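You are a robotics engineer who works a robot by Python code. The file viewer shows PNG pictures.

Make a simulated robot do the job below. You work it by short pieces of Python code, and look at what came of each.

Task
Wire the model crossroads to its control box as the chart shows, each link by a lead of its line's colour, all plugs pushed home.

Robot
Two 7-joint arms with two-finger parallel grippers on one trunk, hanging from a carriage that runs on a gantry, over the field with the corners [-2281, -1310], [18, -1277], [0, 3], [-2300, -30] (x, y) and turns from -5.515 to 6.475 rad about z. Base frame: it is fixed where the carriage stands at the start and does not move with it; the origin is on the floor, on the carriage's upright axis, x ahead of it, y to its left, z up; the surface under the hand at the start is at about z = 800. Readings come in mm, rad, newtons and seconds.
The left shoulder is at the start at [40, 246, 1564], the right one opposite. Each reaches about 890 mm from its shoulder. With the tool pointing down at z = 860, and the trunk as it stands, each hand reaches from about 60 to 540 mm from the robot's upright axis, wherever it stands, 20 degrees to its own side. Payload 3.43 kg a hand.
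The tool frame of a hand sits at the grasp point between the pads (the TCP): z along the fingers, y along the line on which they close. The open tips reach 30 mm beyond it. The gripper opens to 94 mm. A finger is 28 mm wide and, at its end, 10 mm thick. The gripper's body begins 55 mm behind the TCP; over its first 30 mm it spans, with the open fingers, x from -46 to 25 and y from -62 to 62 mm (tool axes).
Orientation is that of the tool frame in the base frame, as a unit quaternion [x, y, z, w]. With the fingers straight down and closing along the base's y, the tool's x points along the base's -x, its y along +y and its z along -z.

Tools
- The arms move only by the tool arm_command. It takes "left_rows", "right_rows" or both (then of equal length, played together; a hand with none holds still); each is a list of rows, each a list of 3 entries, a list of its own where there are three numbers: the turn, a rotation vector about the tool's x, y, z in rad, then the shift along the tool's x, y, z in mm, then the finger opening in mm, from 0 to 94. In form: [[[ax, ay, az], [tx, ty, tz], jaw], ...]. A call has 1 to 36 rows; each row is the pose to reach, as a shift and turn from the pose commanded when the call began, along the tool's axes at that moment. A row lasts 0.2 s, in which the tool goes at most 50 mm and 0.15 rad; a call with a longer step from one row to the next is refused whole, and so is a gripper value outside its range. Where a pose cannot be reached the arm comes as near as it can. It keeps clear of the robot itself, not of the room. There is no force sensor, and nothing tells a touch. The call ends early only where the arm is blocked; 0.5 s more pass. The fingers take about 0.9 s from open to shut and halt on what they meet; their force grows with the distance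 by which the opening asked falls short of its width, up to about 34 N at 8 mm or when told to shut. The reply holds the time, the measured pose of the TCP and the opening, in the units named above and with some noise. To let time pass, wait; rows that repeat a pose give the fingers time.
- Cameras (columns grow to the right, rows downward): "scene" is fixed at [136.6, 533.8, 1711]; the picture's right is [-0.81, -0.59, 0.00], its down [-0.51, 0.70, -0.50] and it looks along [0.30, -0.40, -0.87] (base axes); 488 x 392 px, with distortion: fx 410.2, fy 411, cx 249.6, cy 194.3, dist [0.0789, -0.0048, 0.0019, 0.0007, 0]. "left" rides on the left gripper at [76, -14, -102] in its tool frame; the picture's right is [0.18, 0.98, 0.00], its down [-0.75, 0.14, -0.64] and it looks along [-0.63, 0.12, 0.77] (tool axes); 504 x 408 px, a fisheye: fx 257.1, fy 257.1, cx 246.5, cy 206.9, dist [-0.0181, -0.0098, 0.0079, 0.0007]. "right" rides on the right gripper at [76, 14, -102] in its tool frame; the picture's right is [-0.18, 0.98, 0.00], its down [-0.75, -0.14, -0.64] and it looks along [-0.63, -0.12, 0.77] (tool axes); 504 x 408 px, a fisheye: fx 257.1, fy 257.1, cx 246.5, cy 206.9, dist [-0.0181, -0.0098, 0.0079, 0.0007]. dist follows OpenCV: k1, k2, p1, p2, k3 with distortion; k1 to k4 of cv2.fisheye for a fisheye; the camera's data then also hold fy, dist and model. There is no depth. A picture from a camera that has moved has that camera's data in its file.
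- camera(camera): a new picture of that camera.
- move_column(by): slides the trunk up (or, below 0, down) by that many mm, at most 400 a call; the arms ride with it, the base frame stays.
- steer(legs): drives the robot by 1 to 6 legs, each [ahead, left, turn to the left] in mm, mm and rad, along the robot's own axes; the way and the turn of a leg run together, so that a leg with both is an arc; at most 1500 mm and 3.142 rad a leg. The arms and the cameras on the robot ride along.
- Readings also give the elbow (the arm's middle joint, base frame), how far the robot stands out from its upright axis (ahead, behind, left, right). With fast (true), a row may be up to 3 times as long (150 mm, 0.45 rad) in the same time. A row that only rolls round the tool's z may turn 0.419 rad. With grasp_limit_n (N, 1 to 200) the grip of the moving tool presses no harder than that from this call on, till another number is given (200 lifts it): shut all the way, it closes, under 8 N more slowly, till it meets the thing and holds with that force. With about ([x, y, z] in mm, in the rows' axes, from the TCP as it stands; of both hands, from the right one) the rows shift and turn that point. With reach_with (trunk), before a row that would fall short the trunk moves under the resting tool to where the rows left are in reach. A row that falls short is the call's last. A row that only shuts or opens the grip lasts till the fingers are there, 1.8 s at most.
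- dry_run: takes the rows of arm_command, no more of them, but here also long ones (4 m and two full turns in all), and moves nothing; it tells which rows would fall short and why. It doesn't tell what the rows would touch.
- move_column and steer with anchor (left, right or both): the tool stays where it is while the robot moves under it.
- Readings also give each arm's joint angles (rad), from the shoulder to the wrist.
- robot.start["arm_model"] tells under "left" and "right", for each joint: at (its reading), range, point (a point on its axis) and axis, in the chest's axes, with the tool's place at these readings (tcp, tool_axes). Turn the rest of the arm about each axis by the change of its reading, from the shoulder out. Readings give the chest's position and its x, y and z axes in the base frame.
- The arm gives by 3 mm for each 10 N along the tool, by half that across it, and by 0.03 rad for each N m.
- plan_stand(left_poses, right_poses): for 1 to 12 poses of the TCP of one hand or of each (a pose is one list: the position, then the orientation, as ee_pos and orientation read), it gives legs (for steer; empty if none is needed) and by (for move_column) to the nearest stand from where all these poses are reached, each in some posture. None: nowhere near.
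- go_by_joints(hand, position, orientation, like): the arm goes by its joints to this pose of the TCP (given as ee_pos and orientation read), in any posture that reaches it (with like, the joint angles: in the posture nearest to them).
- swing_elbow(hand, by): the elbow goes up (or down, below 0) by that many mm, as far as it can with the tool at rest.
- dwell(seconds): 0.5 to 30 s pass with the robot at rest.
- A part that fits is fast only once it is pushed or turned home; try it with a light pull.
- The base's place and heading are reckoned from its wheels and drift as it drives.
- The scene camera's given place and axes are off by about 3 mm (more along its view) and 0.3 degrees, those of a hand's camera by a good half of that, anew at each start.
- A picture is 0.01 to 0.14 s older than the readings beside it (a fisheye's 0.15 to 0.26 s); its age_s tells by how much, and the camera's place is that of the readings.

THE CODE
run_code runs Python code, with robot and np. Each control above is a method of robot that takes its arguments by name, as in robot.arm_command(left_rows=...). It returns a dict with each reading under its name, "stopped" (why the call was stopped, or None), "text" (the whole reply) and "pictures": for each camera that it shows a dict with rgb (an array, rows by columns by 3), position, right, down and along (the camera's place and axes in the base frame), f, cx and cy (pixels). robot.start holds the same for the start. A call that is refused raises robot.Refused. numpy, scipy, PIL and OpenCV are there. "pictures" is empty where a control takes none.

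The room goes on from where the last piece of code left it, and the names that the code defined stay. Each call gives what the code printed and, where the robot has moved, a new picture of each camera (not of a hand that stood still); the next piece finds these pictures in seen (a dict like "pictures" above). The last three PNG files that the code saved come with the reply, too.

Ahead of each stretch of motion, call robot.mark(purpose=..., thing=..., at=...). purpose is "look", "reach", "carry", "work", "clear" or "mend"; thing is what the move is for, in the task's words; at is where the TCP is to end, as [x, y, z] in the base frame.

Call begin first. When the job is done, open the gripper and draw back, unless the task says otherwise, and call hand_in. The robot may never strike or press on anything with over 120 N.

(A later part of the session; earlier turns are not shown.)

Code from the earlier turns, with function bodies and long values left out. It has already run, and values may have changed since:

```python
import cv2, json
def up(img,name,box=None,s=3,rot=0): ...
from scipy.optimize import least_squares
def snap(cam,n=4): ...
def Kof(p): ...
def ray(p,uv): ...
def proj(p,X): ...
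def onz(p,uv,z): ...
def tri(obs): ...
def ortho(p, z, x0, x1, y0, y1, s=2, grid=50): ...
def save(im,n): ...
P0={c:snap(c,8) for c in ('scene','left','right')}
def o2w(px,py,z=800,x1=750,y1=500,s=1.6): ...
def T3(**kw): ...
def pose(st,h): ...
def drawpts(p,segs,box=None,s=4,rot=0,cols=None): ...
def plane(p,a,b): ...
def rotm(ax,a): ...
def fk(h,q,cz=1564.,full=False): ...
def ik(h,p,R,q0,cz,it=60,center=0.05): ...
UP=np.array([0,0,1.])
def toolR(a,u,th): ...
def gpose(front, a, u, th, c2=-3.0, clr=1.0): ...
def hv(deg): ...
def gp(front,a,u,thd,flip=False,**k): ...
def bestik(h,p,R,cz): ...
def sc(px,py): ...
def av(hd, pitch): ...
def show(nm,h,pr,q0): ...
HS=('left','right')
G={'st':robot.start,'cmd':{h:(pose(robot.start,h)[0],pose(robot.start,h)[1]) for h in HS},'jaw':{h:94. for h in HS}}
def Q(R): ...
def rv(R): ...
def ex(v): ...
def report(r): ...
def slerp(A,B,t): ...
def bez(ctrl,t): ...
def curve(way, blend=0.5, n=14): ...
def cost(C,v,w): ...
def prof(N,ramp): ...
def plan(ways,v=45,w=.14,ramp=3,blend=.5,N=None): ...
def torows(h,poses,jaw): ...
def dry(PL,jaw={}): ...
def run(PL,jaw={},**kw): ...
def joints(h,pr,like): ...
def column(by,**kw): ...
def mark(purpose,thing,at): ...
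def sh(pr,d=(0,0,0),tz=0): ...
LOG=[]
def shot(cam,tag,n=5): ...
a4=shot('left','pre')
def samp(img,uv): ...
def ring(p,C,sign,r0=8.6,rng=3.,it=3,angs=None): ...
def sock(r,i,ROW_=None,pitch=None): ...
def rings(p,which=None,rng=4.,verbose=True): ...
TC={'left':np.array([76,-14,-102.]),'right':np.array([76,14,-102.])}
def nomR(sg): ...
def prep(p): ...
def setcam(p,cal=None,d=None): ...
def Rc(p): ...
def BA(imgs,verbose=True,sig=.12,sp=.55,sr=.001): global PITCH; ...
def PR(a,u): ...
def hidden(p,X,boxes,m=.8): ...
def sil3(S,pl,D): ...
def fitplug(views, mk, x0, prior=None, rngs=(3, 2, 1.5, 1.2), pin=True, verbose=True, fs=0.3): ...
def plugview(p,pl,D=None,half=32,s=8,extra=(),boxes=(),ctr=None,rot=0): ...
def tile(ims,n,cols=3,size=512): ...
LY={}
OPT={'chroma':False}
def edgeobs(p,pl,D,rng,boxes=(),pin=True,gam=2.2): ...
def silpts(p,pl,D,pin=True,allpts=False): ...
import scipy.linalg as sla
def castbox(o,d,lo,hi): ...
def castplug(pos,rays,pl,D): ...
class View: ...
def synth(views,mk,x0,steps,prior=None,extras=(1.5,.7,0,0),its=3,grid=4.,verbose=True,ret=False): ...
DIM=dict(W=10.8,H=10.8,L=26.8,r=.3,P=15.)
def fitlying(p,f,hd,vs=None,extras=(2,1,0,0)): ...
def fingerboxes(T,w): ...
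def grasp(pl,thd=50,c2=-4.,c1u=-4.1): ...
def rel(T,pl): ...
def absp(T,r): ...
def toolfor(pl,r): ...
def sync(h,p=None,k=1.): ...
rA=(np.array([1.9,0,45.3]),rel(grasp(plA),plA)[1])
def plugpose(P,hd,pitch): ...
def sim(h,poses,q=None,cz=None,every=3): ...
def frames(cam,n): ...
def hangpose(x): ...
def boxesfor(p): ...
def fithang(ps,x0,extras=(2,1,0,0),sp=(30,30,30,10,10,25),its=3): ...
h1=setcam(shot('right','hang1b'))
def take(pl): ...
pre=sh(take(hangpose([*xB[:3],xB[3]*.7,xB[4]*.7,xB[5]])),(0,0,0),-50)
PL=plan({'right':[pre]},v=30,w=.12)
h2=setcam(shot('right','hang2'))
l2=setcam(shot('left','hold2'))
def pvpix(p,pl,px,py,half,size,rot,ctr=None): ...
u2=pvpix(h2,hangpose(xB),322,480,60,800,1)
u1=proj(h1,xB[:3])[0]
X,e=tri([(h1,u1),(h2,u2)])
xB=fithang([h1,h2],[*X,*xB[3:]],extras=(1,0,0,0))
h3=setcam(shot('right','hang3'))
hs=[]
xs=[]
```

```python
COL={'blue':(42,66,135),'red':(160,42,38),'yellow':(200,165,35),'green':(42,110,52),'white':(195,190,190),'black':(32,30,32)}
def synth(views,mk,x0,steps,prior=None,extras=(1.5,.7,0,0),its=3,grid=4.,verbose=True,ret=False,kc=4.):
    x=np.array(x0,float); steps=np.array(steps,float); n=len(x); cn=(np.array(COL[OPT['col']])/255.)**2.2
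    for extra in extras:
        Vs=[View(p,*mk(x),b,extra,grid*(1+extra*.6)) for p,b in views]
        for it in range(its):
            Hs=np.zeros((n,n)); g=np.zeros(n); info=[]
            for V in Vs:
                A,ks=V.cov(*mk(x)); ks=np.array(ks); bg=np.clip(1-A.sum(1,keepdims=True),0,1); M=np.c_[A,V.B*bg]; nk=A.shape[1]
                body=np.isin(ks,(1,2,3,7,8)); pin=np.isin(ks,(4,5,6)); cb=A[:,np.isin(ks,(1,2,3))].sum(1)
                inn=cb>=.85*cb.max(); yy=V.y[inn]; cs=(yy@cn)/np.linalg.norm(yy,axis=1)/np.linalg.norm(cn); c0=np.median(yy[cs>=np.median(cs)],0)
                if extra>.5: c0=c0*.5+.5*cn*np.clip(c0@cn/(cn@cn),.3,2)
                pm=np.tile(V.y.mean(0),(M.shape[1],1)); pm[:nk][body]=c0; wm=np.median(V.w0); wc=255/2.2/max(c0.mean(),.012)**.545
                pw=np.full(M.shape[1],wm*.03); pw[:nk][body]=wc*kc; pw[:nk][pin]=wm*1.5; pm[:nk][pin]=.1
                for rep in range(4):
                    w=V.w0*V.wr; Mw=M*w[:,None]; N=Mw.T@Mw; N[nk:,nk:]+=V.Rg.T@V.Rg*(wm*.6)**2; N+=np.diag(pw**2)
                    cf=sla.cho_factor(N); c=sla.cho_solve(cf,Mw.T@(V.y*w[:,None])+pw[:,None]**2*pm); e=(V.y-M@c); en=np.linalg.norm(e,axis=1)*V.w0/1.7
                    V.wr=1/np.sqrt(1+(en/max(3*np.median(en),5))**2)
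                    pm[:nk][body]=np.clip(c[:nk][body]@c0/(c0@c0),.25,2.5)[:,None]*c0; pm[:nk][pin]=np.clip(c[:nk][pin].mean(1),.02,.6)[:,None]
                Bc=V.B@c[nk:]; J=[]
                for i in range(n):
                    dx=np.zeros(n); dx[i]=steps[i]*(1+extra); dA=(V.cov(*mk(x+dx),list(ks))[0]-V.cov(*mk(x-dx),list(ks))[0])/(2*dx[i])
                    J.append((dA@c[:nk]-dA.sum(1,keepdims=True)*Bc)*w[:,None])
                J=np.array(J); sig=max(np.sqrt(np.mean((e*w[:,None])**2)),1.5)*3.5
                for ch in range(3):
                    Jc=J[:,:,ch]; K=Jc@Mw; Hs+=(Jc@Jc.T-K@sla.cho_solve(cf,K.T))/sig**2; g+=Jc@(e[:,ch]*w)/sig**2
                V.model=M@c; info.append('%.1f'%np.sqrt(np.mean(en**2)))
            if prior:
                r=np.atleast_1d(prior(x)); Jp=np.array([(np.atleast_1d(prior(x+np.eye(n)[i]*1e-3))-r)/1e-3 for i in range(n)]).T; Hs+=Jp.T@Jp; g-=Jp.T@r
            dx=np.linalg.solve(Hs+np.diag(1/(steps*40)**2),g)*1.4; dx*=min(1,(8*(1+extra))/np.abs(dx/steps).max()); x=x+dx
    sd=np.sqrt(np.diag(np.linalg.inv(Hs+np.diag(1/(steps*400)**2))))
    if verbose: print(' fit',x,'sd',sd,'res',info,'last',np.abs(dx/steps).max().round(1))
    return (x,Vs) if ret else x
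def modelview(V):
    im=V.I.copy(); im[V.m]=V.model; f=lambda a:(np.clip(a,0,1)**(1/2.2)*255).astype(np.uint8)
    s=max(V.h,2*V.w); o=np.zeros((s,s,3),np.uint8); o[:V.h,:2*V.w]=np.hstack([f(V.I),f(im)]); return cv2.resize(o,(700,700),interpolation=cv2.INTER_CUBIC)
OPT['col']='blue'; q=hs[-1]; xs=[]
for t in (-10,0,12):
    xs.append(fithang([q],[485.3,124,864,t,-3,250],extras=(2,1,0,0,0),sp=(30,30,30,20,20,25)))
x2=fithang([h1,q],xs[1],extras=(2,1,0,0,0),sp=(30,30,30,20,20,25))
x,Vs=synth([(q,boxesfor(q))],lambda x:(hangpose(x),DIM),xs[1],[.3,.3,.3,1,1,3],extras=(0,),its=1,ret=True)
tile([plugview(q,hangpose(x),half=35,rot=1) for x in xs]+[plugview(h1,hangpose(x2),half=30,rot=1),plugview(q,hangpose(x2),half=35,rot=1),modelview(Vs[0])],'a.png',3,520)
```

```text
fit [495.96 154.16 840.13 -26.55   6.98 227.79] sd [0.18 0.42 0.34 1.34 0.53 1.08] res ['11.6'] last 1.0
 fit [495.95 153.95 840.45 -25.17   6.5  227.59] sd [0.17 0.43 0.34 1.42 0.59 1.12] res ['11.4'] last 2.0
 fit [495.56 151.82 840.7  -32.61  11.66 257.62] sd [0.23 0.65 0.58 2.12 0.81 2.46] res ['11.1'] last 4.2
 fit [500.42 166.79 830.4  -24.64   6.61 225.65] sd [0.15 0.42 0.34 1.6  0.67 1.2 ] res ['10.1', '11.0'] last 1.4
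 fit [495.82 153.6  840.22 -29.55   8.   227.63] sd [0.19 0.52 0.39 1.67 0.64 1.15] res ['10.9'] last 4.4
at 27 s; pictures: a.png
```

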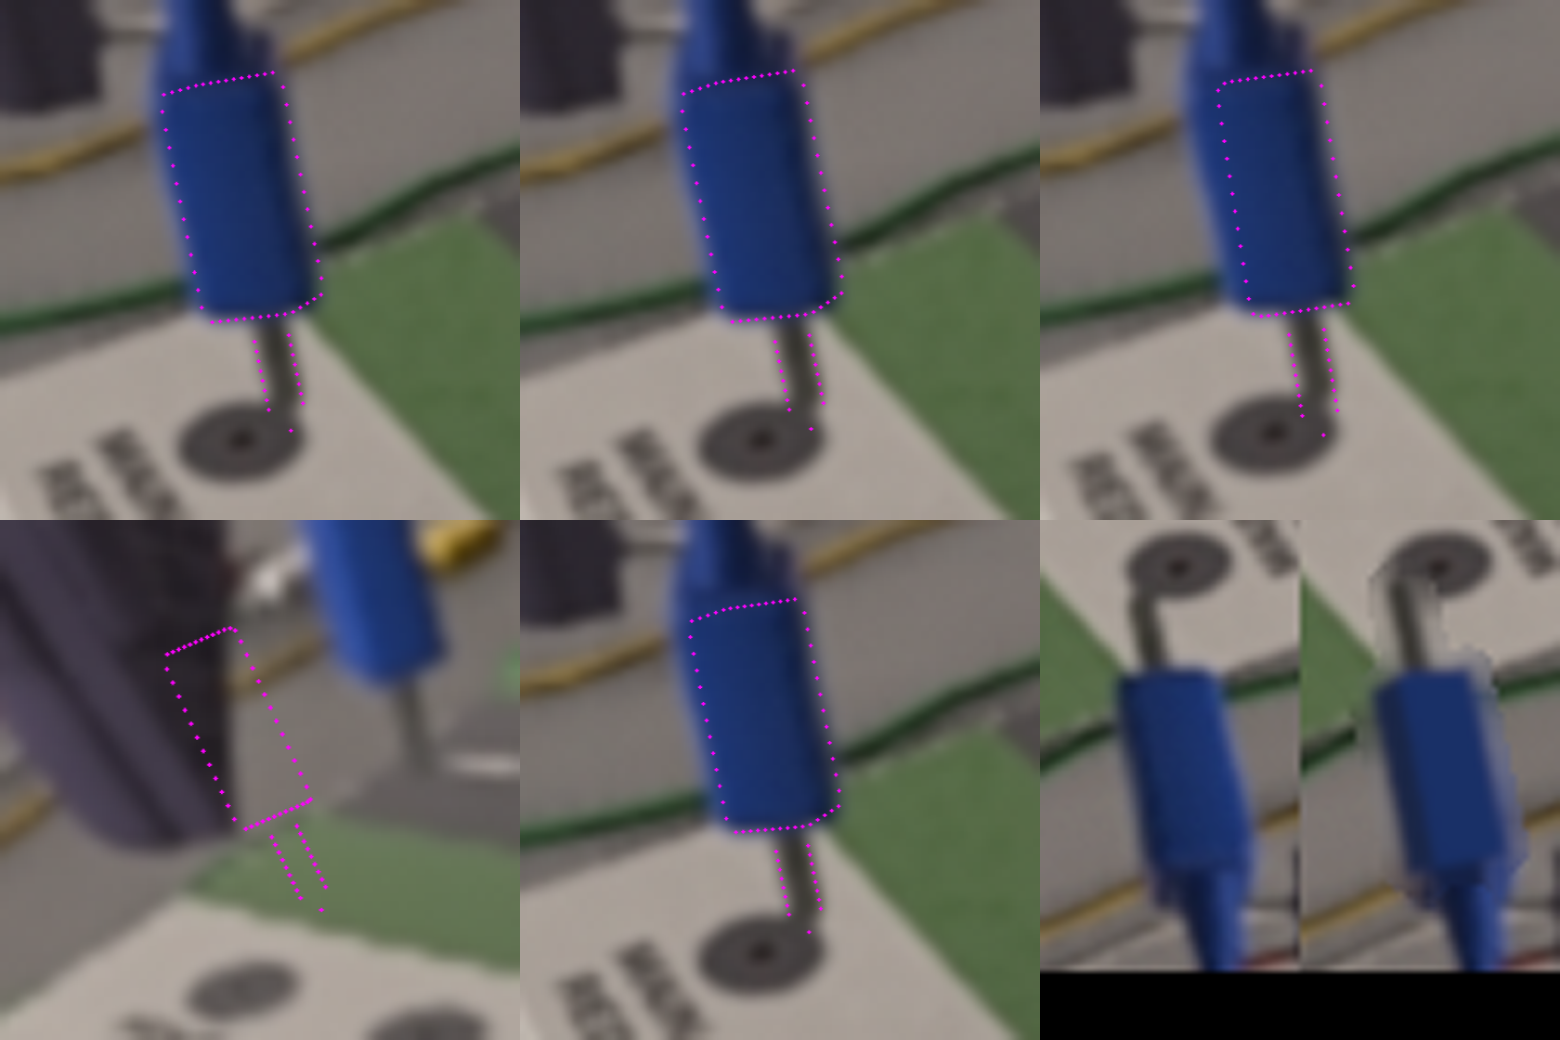

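```python
ZM={}
def zoom(p,c,half=32,size=800,key=None,gam=.75,pl=None,extra=(),sharp=True):
    c=np.round(c).astype(int); box=(c[0]-half,c[1]-half,c[0]+half,c[1]+half); s=size/(2*half); rot=p['cam'] in HS and p['down'][2]>0
    q=dict(p); im=p['rgb'].astype(np.float32)
    if sharp: im=im+.9*(im-cv2.GaussianBlur(im,(0,0),1.1))
    q['rgb']=np.clip(255*(np.clip(im,0,255)/255.)**gam,0,255).astype(np.uint8); im=drawpts(q,list(extra),box,s)
    if pl is not None:
        for f,R in (pl if isinstance(pl,list) else [pl]):
            W=5.5; L=27
            cs=[[a,b,c_] for a in (0,-L) for b in (W,-W) for c_ in (W,-W)]+[[DIM['P'],0,0]]
            for uv in (proj(p,f+np.array(cs)@R.T)+.5-box[:2])*s-.5: cv2.drawMarker(im,tuple(np.round(uv).astype(int)),(255,0,255),cv2.MARKER_CROSS,9,1,cv2.LINE_AA)
    if rot: im=np.ascontiguousarray(im[::-1,::-1])
    ZM[key]=(p,box,s,size,rot); return im
def zpix(key,px,py):
    p,box,s,size,rot=ZM[key]; px%=size; py%=size
    if rot: px,py=size-1-px,size-1-py
    return p,np.array([box[0]+(px+.5)/s-.5,box[1]+(py+.5)/s-.5])
X0=np.array([485.3,122.5,872.])
tile([zoom(h1,proj(h1,X0)[0],28,key=0),zoom(q,proj(q,X0)[0],36,key=1)],'a.png',2,800)
```

```text
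at 27 s; pictures: a.png
```

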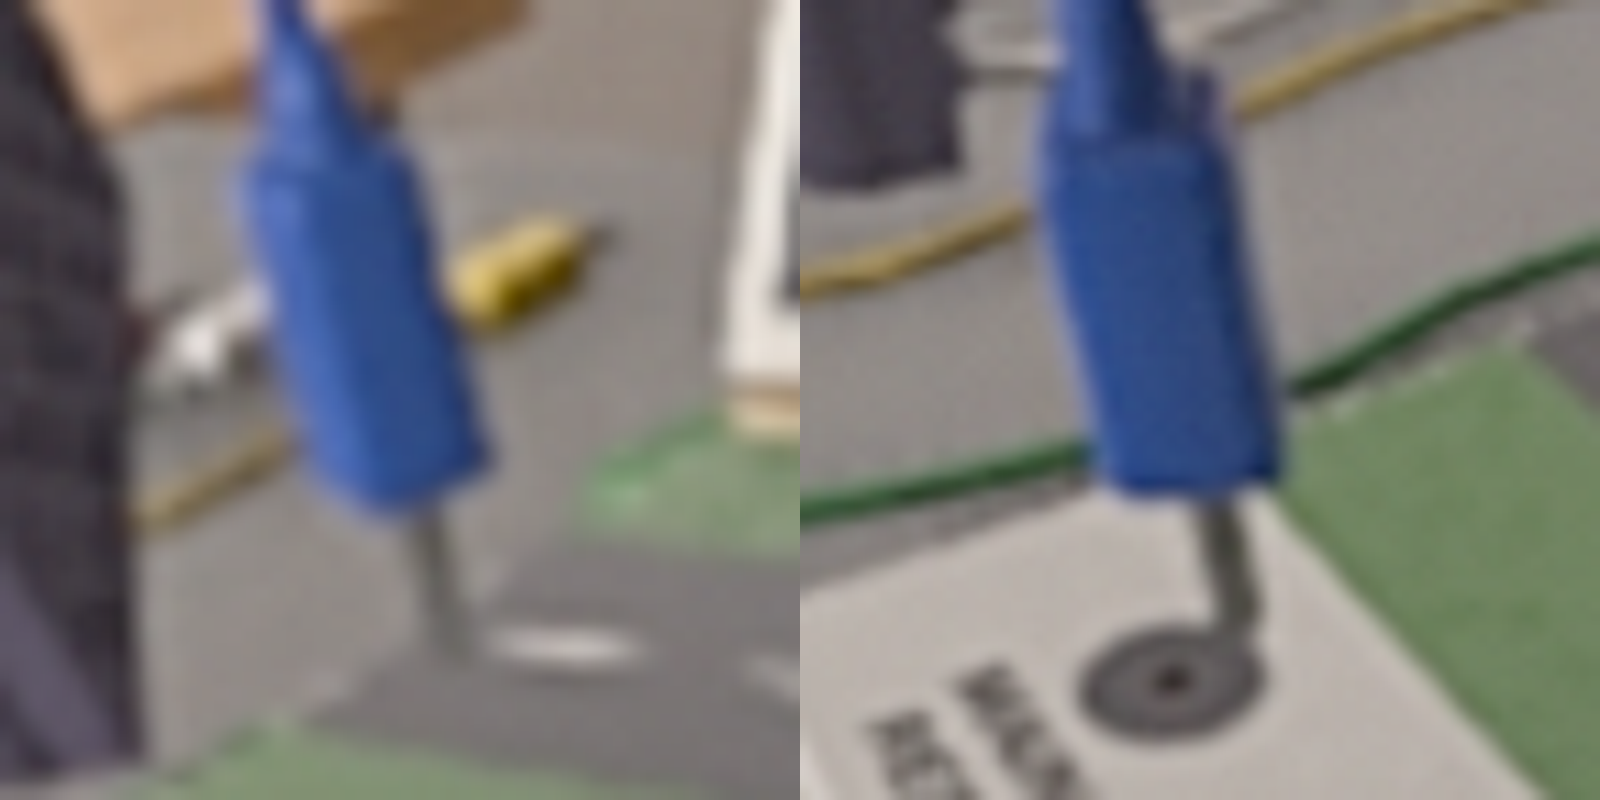

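```python
def clickfit(clicks,mk,x0,prior=None,verbose=True):
    # clicks: (key,px,py,(a,c,u))
    O=[(*zpix(k,px,py),np.array(L,float)) for k,px,py,L in clicks]
    def res(x):
        f,R=mk(x); e=np.concatenate([proj(p,f+R@L)[0]-uv for p,uv,L in O]); return np.r_[e/.4,prior(x) if prior else []]
    f=least_squares(res,x0,loss='soft_l1'); sd=np.sqrt(np.diag(np.linalg.inv(f.jac.T@f.jac)))
    if verbose: print(' clicks',f.x,'sd',sd,'\n  res',(f.fun[:2*len(O)]*.4).round(1))
    return f.x
w=5.3;L=-26.8
cl=[(0,452,658,(15,0,0)),(0,303,185,(L,-w,w)),(0,372,515,(0,-w,w)),(0,490,465,(0,w,w)),(0,240,175,(L,-w,-w)),(0,412,150,(L,w,w)),(0,315,480,(0,-w,-w)),
    (1,1243,648,(15,0,0)),(1,1038,150,(L,-w,w)),(1,1207,142,(L,w,w)),(1,1108,497,(0,-w,w)),(1,1248,493,(0,w,w)),(1,1222,68,(L,w,-w)),(1,1283,470,(0,w,-w))]
xB=clickfit(cl,hangpose,[485,122,865,0,0,242])
x2=clickfit(cl[7:],hangpose,[485,122,865,0,0,242])
tile([zoom(h1,proj(h1,X0)[0],28,key=0,pl=hangpose(xB)),zoom(q,proj(q,X0)[0],36,key=1,pl=hangpose(xB))],'a.png',2,800)
```

```text
clicks [485.34 123.81 865.34  -1.8   -1.24 240.61] sd [0.31 0.5  0.39 0.65 0.53 1.8 ] 
  res [ 0.2 -0.3  1.9  1.   0.7 -0.5 -0.3 -0.8  0.7  2.3 -0.1  1.5  0.1 -0.2  0.3  0.   1.1 -0.6 -0.2  0.1 -0.1 -2.5 -2.9 -1.8 -0.3  1.3 -0.7  4.9]
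 clicks [491.57 142.92 850.72 -12.45   3.2  235.02] sd [1.51 4.45 3.58 3.32 1.14 3.28] 
  res [ 1.   0.1 -0.1  0.1  1.4  0.5 -0.  -0.5 -0.7 -0.2 -0.2 -1.8 -0.1  3.4]
at 27 s; pictures: a.png
```

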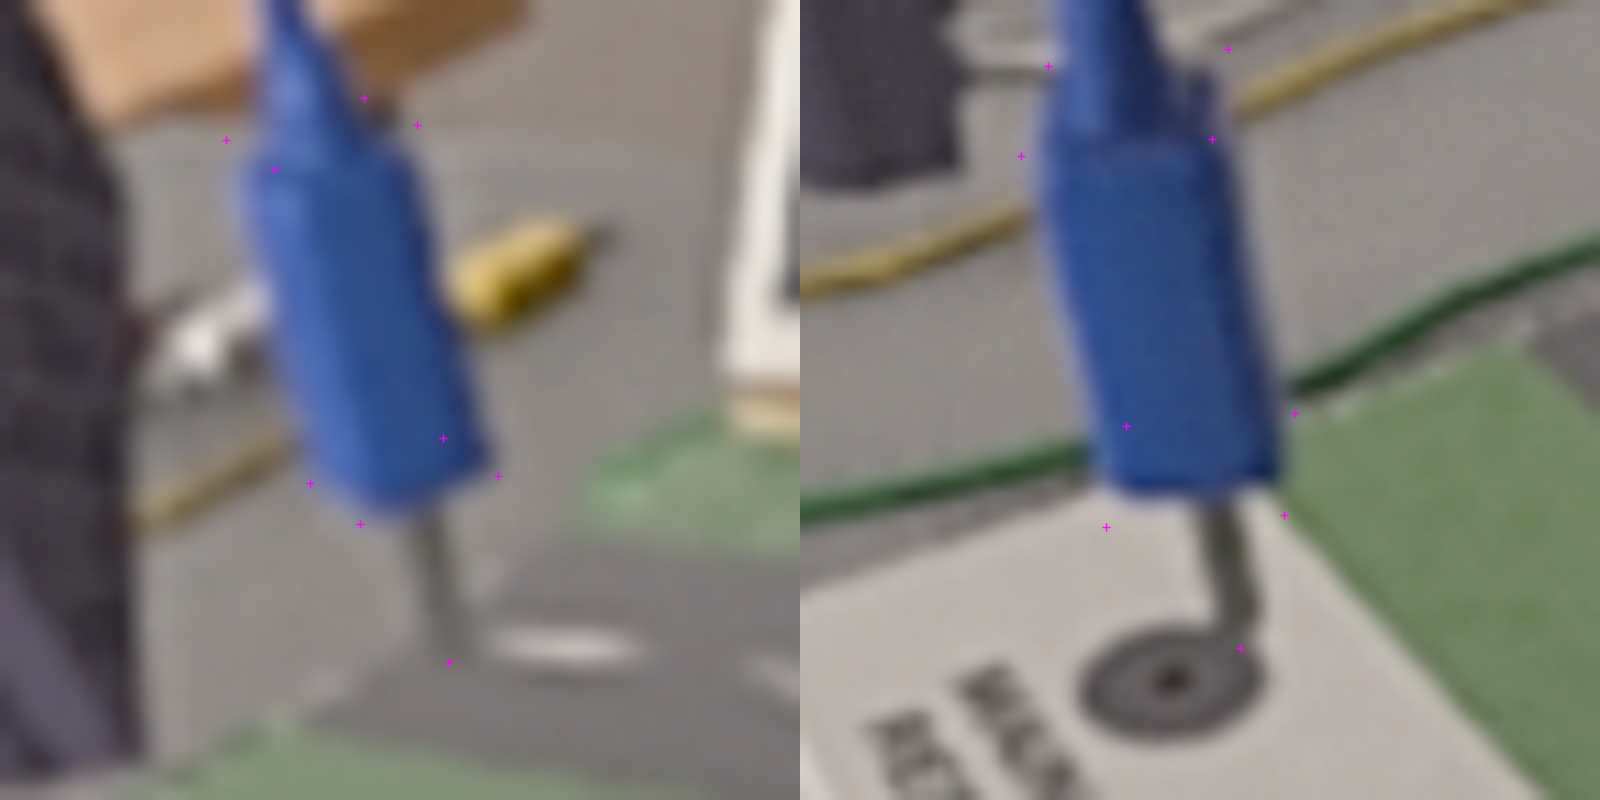

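```python
sync('right',h2)
xB=np.array([488.5,133.7,858,-1,0,241])
T=take(hangpose(xB))
PL=plan({'right':[T]},v=16,w=.08)
run(PL,{'right':30})
h4=setcam(shot('right','hang5')); h4['rings']=rings(h4,rng=3,verbose=False); print(list(h4['rings']))
BA(LOG,verbose=False); q['d']=h2['d']; setcam(q)
tile([zoom(q,proj(q,xB[:3]+[0,0,6])[0],36,key=0,pl=hangpose(xB)),zoom(h4,proj(h4,xB[:3]+[0,0,6])[0],44,key=1,pl=hangpose(xB))],'a.png',2,800)
```

```text
t=28.6 stopped=None cz=1322
 left p=[ 523.6  113.3 1224.7] dp=[-0.25 -0.67 -0.89] dr=[-0.13  0.07  0.15] w=10.8 q=[ 1.15  1.02 -1.07  2.32 -0.66 -0.7  -1.34] el=[ 229.  519. 1254.]
 right p=[478.4 120.  896. ] dp=[-1.93  0.41  1.73] dr=[-0.05 -0.14  0.18] w=29.8 q=[ 0.69  0.22 -1.1   1.52 -0.77 -0.68  0.96] el=[ 266. -293. 1068.]
[('m', 0), ('m', 1), ('m', 2), ('m', 3), ('b', 0)]
m [499.84  19.92 798.51] 0.0124 b [352.16  18.34 808.82] 0.0130 pitch 36.013 sd [0.52 0.48 0.76] [0.53 0.53 0.75]
left [0.48 0.71 0.98] [-0.04  0.03  0.03] sd [0.73 0.7  0.76]
right [-0.08  1.41  0.45] [-0.18 -0.05  0.01] sd [0.6  0.58 0.71]
scene [1.11 2.85 0.33] [ 0.11 -0.02 -0.13] sd [2.12 1.66 1.8 ]
at 29 s; pictures: scene, right, a.png
```

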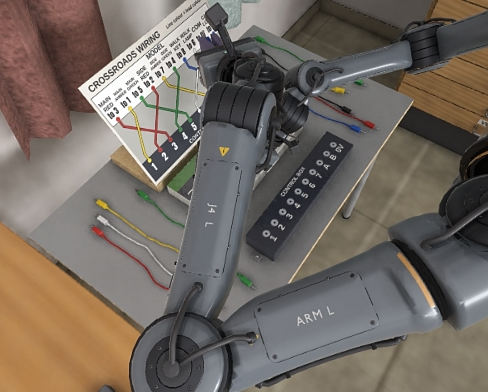

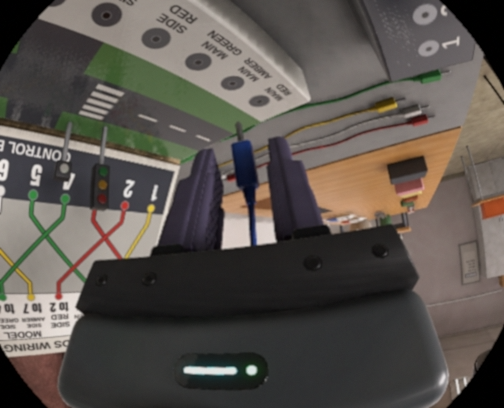

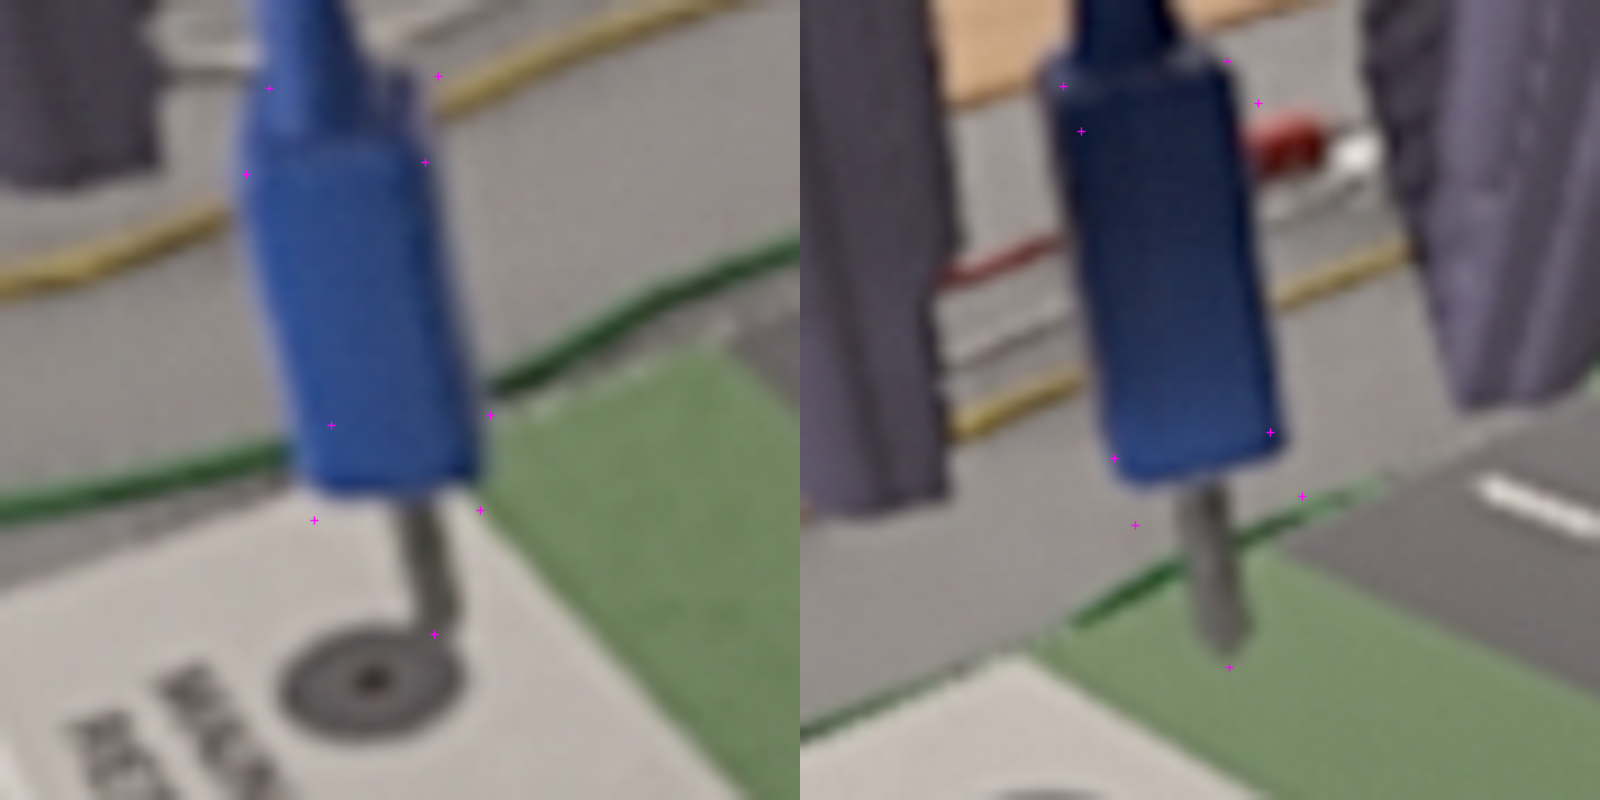

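```python
def hp2(x): return hangpose(x)
O=[(0,443,650,'tip'),(0,236,148,(1,-1,1)),(0,409,140,(1,1,1)),(0,305,501,(0,-1,1)),(0,450,496,(0,1,1)),(0,424,65,(1,1,-1)),
   (1,1232,665,'tip'),(1,1037,82,(1,-1,1)),(1,1231,58,(1,1,1)),(1,1117,496,(0,-1,1)),(1,1294,459,(0,1,1))]
def res(x):
    f,R=hangpose(x); e=[]
    for k,px,py,L_ in O:
        p,uv=zpix(k,px,py); X=np.array([x[6],0,0]) if L_=='tip' else np.array([-x[7]*L_[0],x[8]/2*L_[1],x[8]/2*L_[2]]); e+=list((proj(p,f+R@X)[0]-uv)/.4)
    return np.r_[e,(x[7]-26.5)/1,(x[8]-10.8)/.5]
f=least_squares(res,[*xB,17,26.5,10.8]); print(f.x,np.sqrt(np.diag(np.linalg.inv(f.jac.T@f.jac))),(f.fun*.4).round(1))
# pin length from the near plugs in the start picture
p=P0['left']; pl=(LY['yel near'][:3],PR(hv(182),UP))
ims=[zoom(p,proj(p,pl[0])[0],20,key=5,extra=[pl[0]+pl[1][:,0]*s for s in (0,10,15,20)])]
pl=(LY['greenL'][:3],PR(hv(-4.5),UP)); ims.append(zoom(a4,proj(a4,pl[0])[0],24,key=6,extra=[pl[0]+pl[1][:,0]*s for s in (0,10,15,20)]))
tile(ims,'a.png',2,700)
```

```text
[487.23 131.75 861.07  -5.83   1.05 235.31  16.14  26.28  10.97] [0.24 0.41 0.28 1.16 0.64 1.28 0.43 0.26 0.15] [ 1.2  0.4  1.4  0.9  1.3  1.   1.1  0.4 -0.8  0.2 -0.4  0.9 -0.8 -0.3 -1.9 -1.3 -0.1 -0.8 -0.6  0.3  0.1 -0.7 -0.1  0.1]
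at 29 s; pictures: a.png
```

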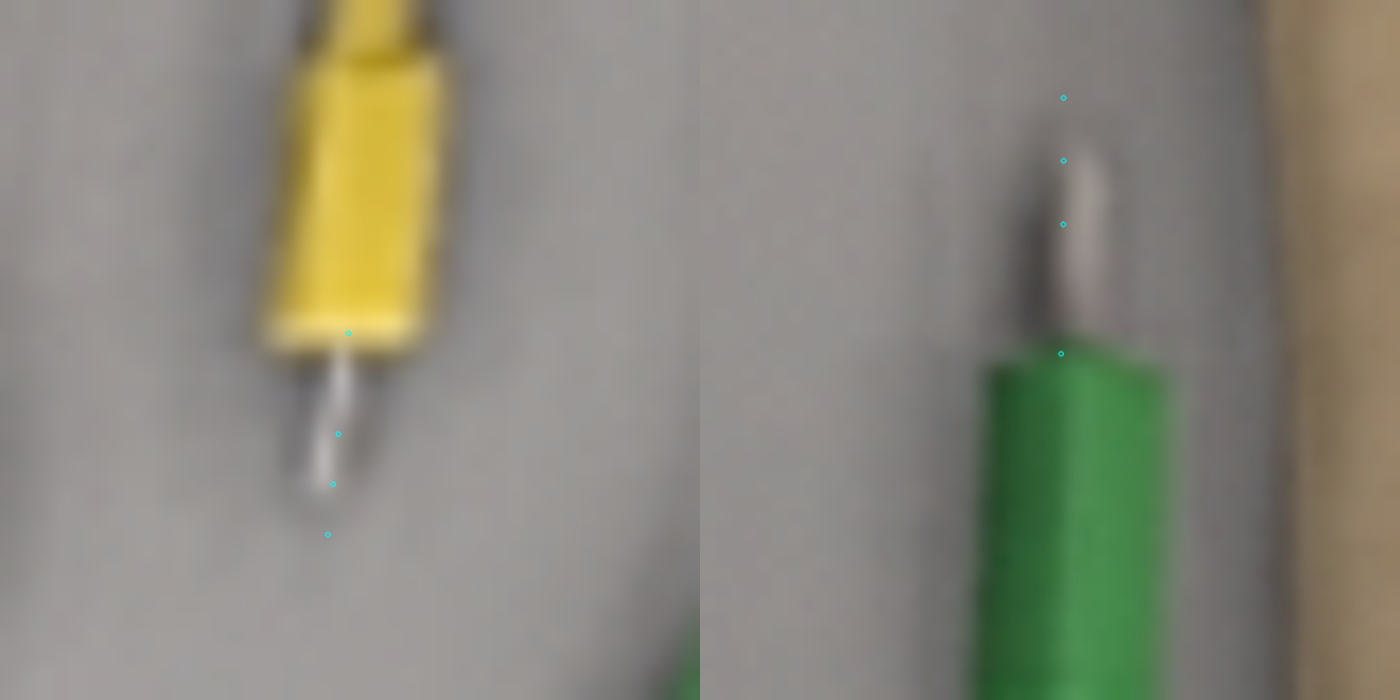

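```python
DIM.update(P=17.3,L=26.5,W=11.,H=11.)
xB=f.x[:6].copy(); xB[3]=-4; xB[5]=238
xB=clickfit([(k,px,py,(17.3,0,0) if L_=='tip' else (-26.5*L_[0],5.5*L_[1],5.5*L_[2])) for k,px,py,L_ in O if k==1],hangpose,xB,prior=lambda x:(x-xB)/[1.5,1.5,1.5,3,3,3])
sync('right',h4); T=take(hangpose(xB)); print(T[0]-G['cmd']['right'][0],np.degrees(rv(T[1]@G['cmd']['right'][1].T)))
run({'right':[bez([G['cmd']['right'],T],.5),T,T]},{'right':[30,30,0]})
g1=setcam(shot('right','B gripped')); rB=rel(T,hangpose(xB)); print(rB)
pl=absp(g1['T'],rB)
tile([zoom(g1,proj(g1,pl[0])[0],44,key=0,pl=pl)],'a.png',1,800)
```

```text
clicks [486.05 130.89 862.55  -2.53  -1.36 237.74] sd [0.88 1.16 0.71 1.22 1.07 2.22] 
  res [-0.1 -0.2 -1.  -0.7  0.2  0.1 -0.   0.7  0.4  0. ]
[-2.72 -0.12  2.43] [-1.52 -1.46 -3.48]
t=30.1 stopped=None cz=1322
 left p=[ 523.7  113.4 1224.7] dp=[-0.15 -0.57 -0.89] dr=[-0.13  0.07  0.15] w=10.8 q=[ 1.15  1.02 -1.07  2.32 -0.66 -0.7  -1.34] el=[ 229.  519. 1254.]
 right p=[475.9 117.9 899.7] dp=[-0.29 -0.34  0.76] dr=[ 0.49 -0.07 -0.27] w=10.9 q=[ 0.67  0.22 -1.12  1.56 -0.73 -0.77  0.99] el=[ 261. -295. 1069.]
(array([10.24, -0.  , 38.43]), array([[ 0.64, -0.  ,  0.77],
       [-0.  , -1.  , -0.  ],
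       [ 0.77, -0.  , -0.64]]))
at 30 s; pictures: scene, right, a.png
```

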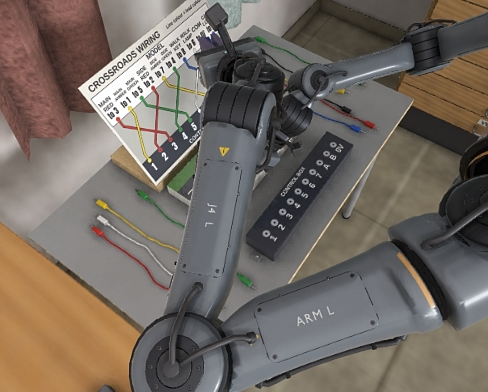

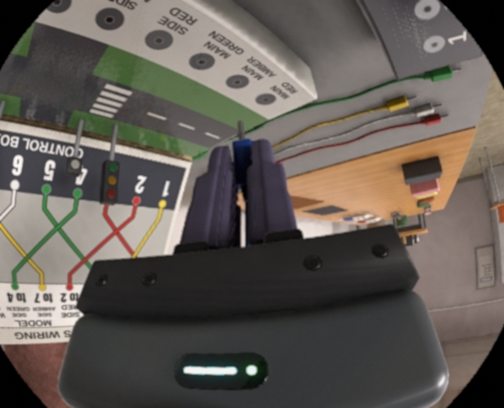

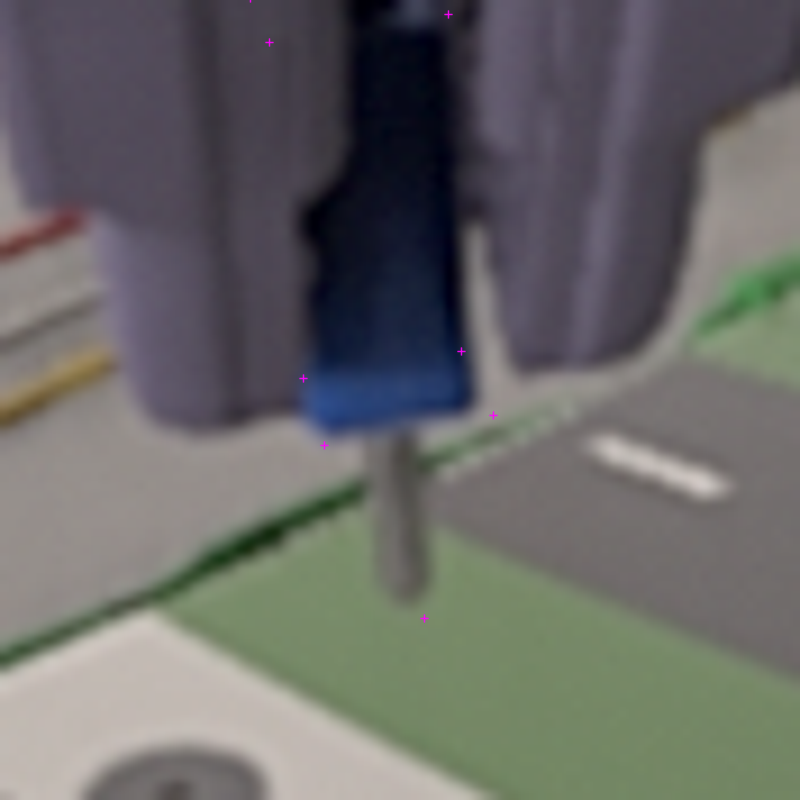

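```python
def spheres(h,T,q,cz):
    t,R=T; S=[((0,0,15),22),((0,0,-25),26)]+[((-8,y,-75),36) for y in (-35,0,35)]+[((0,0,-120),48),(TC[h]+[8,0,-10],26),((45,0,-125),20),((0,0,-190),62)]
    out=[(t+R@np.array(c,float),r) for c,r in S]; pts=fk(h,q,cz,True)[2]
    out+=[(pts[4]*(1-s)+pts[3]*s,58) for s in np.linspace(0,1,5)]
    return out
def check(PL,rels=None,every=3):
    cz=G['st']['chest position'][2]; q={h:np.array(G['st'][h+'_joint angles']) for h in HS}; n=len(next(iter(PL.values()))); worst=1e9
    for i in range(n):
        T={h:PL[h][i] if h in PL else G['cmd'][h] for h in HS}; s=''; 
        for h in PL:
            q[h],e,m,el=ik(h,*T[h],q[h],cz,it=10,center=.01); s+=' | %s %s m%.2f%s'%(T[h][0].round(),q[h].round(1),m,' ERR%.0f'%e if e>2 else '')
        Sp={h:spheres(h,T[h],q[h],cz) for h in HS}; d=min(np.linalg.norm(a-b)-r-r2 for a,r in Sp['left'] for b,r2 in Sp['right']); worst=min(worst,d)
        if rels:
            e=[absp(T[h],rels[h]) for h in HS]; e=[f-R[:,0]*36 for f,R in e]; s+=' span %.0f'%np.linalg.norm(e[0]-e[1])
        if i%every==0 or i==n-1 or 'ERR' in s: print(i,s,'gap %.0f'%d)
    print('rows',n,'least gap %.0f'%worst)
def socketpose(r,i,hd,up_): return sock(r,i)+UP*up_,PR(-UP,hv(hd))
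sync('left',l2); sync('right',g1)
RL={'left':rA,'right':rB}
hl=toolfor(socketpose('m',9,95,17.3+14),rA); hr=toolfor(socketpose('b',7,183,17.3+14),rB)
cl_,cr=G['cmd']['left'],G['cmd']['right']
ml=(np.array([540,-90,1010.]),slerp(cl_[1],hl[1],.75)); mr=(np.array([350,-20,925.]),slerp(cr[1],hr[1],.85))
print(np.degrees(np.linalg.norm(rv(hl[1]@cl_[1].T))))
PL=plan({'left':[ml,hl],'right':[mr,hr]},v=42,w=.145,ramp=4)
check(PL,RL,2); dry(PL)
```

```text
149.13475692630283
0  | [ 524.  113. 1224.] [ 1.2  1.  -1.1  2.3 -0.7 -0.7 -1.3] m0.19 | [475. 117. 899.] [ 0.7  0.2 -1.1  1.6 -0.7 -0.8  1. ] m0.63 span 304 gap 125
2  | [ 525.   98. 1208.] [ 1.2  0.9 -1.1  2.3 -0.8 -0.8 -1.1] m0.22 | [467. 108. 901.] [ 0.6  0.3 -1.1  1.6 -0.7 -0.8  1. ] m0.66 span 288 gap 114
4  | [ 527.   72. 1181.] [ 1.2  0.8 -1.1  2.2 -1.  -0.8 -0.7] m0.29 | [452.  92. 904.] [ 0.6  0.3 -1.1  1.7 -0.7 -0.9  1.1] m0.70 span 263 gap 103
6  | [ 529.   46. 1153.] [ 1.2  0.6 -1.1  2.1 -1.2 -0.9 -0.4] m0.25 | [437.  76. 907.] [ 0.6  0.3 -1.1  1.8 -0.6 -1.   1.1] m0.70 span 241 gap 101
8  | [ 531.   20. 1126.] [ 1.2  0.5 -1.2  2.  -1.3 -0.8 -0.1] m0.16 | [423.  60. 910.] [ 0.5  0.4 -1.2  1.9 -0.5 -1.1  1.2] m0.61 span 223 gap 97
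10  | [ 533.   -6. 1098.] [ 1.2  0.4 -1.2  1.9 -1.3 -0.8  0.1] m0.14 | [408.  44. 913.] [ 0.5  0.4 -1.2  2.  -0.4 -1.2  1.2] m0.54 span 210 gap 95
12  | [ 534.  -31. 1069.] [ 1.2  0.3 -1.2  1.8 -1.3 -0.7  0.3] m0.16 | [393.  27. 915.] [ 0.5  0.5 -1.3  2.  -0.3 -1.3  1.2] m0.47 span 201 gap 97
14  | [ 534.  -55. 1038.] [ 1.2  0.3 -1.2  1.6 -1.3 -0.6  0.4] m0.21 | [379.  10. 916.] [ 0.6  0.5 -1.4  2.1 -0.1 -1.3  1.3] m0.42 span 195 gap 91
16  | [ 532.  -76. 1004.] [ 1.1  0.2 -1.2  1.5 -1.2 -0.5  0.5] m0.27 | [365.  -8. 916.] [ 0.7  0.6 -1.6  2.1 -0.  -1.4  1.4] m0.37 span 192 gap 91
18  | [526. -94. 966.] [ 1.   0.2 -1.2  1.4 -1.1 -0.5  0.5] m0.34 | [352. -27. 912.] [ 0.8  0.6 -1.7  2.2  0.1 -1.5  1.5] m0.34 span 189 gap 94
20  | [ 515. -105.  920.] [ 0.9  0.2 -1.1  1.3 -1.  -0.4  0.6] m0.43 | [343. -48. 899.] [ 0.9  0.6 -1.9  2.2  0.1 -1.5  1.6] m0.33 span 178 gap 93
22  | [ 503. -112.  878.] [ 0.8  0.2 -1.1  1.2 -1.  -0.3  0.6] m0.50 | [338. -67. 881.] [ 1.   0.6 -2.   2.2  0.1 -1.5  1.8] m0.35 span 167 gap 77
24  | [ 499. -115.  866.] [ 0.8  0.1 -1.1  1.2 -0.9 -0.3  0.6] m0.52 | [336. -73. 876.] [ 1.   0.6 -2.1  2.2  0.1 -1.5  1.8] m0.35 span 165 gap 73
rows 25 least gap 73
DRY {'left': 25, 'right': 25} every row is in reach
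at 30 s; pictures: scene
```

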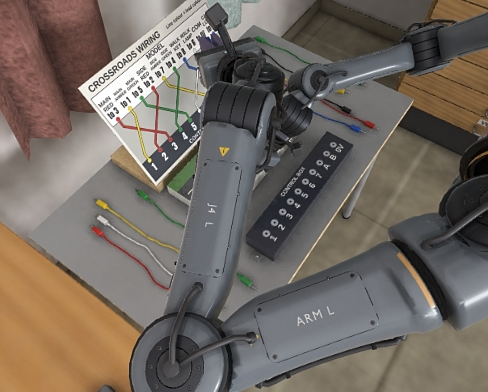

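```python
mark('carry','blue lead: plugs to CAR LOOP and to socket A',hl[0])
run(PL)
def look(tag,hs=HS):
    out={}
    for h in hs:
        p=setcam(shot(h,tag)); p['rings']=rings(p,rng=3,verbose=False); out[h]=p; print(h,list(p['rings']))
    return out
robot.camera(camera='left')
V=look('hover1')
up(V['left']['rgb'],'a.png',None,3,180); up(V['right']['rgb'],'b.png',None,3,180)
```

```text
t=35.6 stopped=None cz=1322
 left p=[ 503.5 -115.9  867.3] dp=[ 4.06 -1.33  1.57] dr=[ 0.21 -0.16 -0.02] w=10.8 q=[ 0.82  0.14 -1.13  1.15 -0.94 -0.26  0.6 ] el=[ 298.  266. 1102.]
 right p=[335.9 -71.5 876. ] dp=[-0.59  1.07 -0.14] dr=[-0.37  0.11 -0.33] w=10.8 q=[ 0.97  0.59 -2.03  2.16  0.1  -1.49  1.81] el=[ 276. -413. 1141.]
left [('m', 7), ('m', 8), ('m', 9), ('b', 8), ('b', 9)]
right [('m', 3), ('m', 5), ('m', 6), ('m', 9), ('b', 1), ('b', 2), ('b', 3), ('b', 4), ('b', 5), ('b', 6), ('b', 7), ('b', 8), ('b', 9)]
at 36 s; pictures: scene, right, left, a.png, b.png
```

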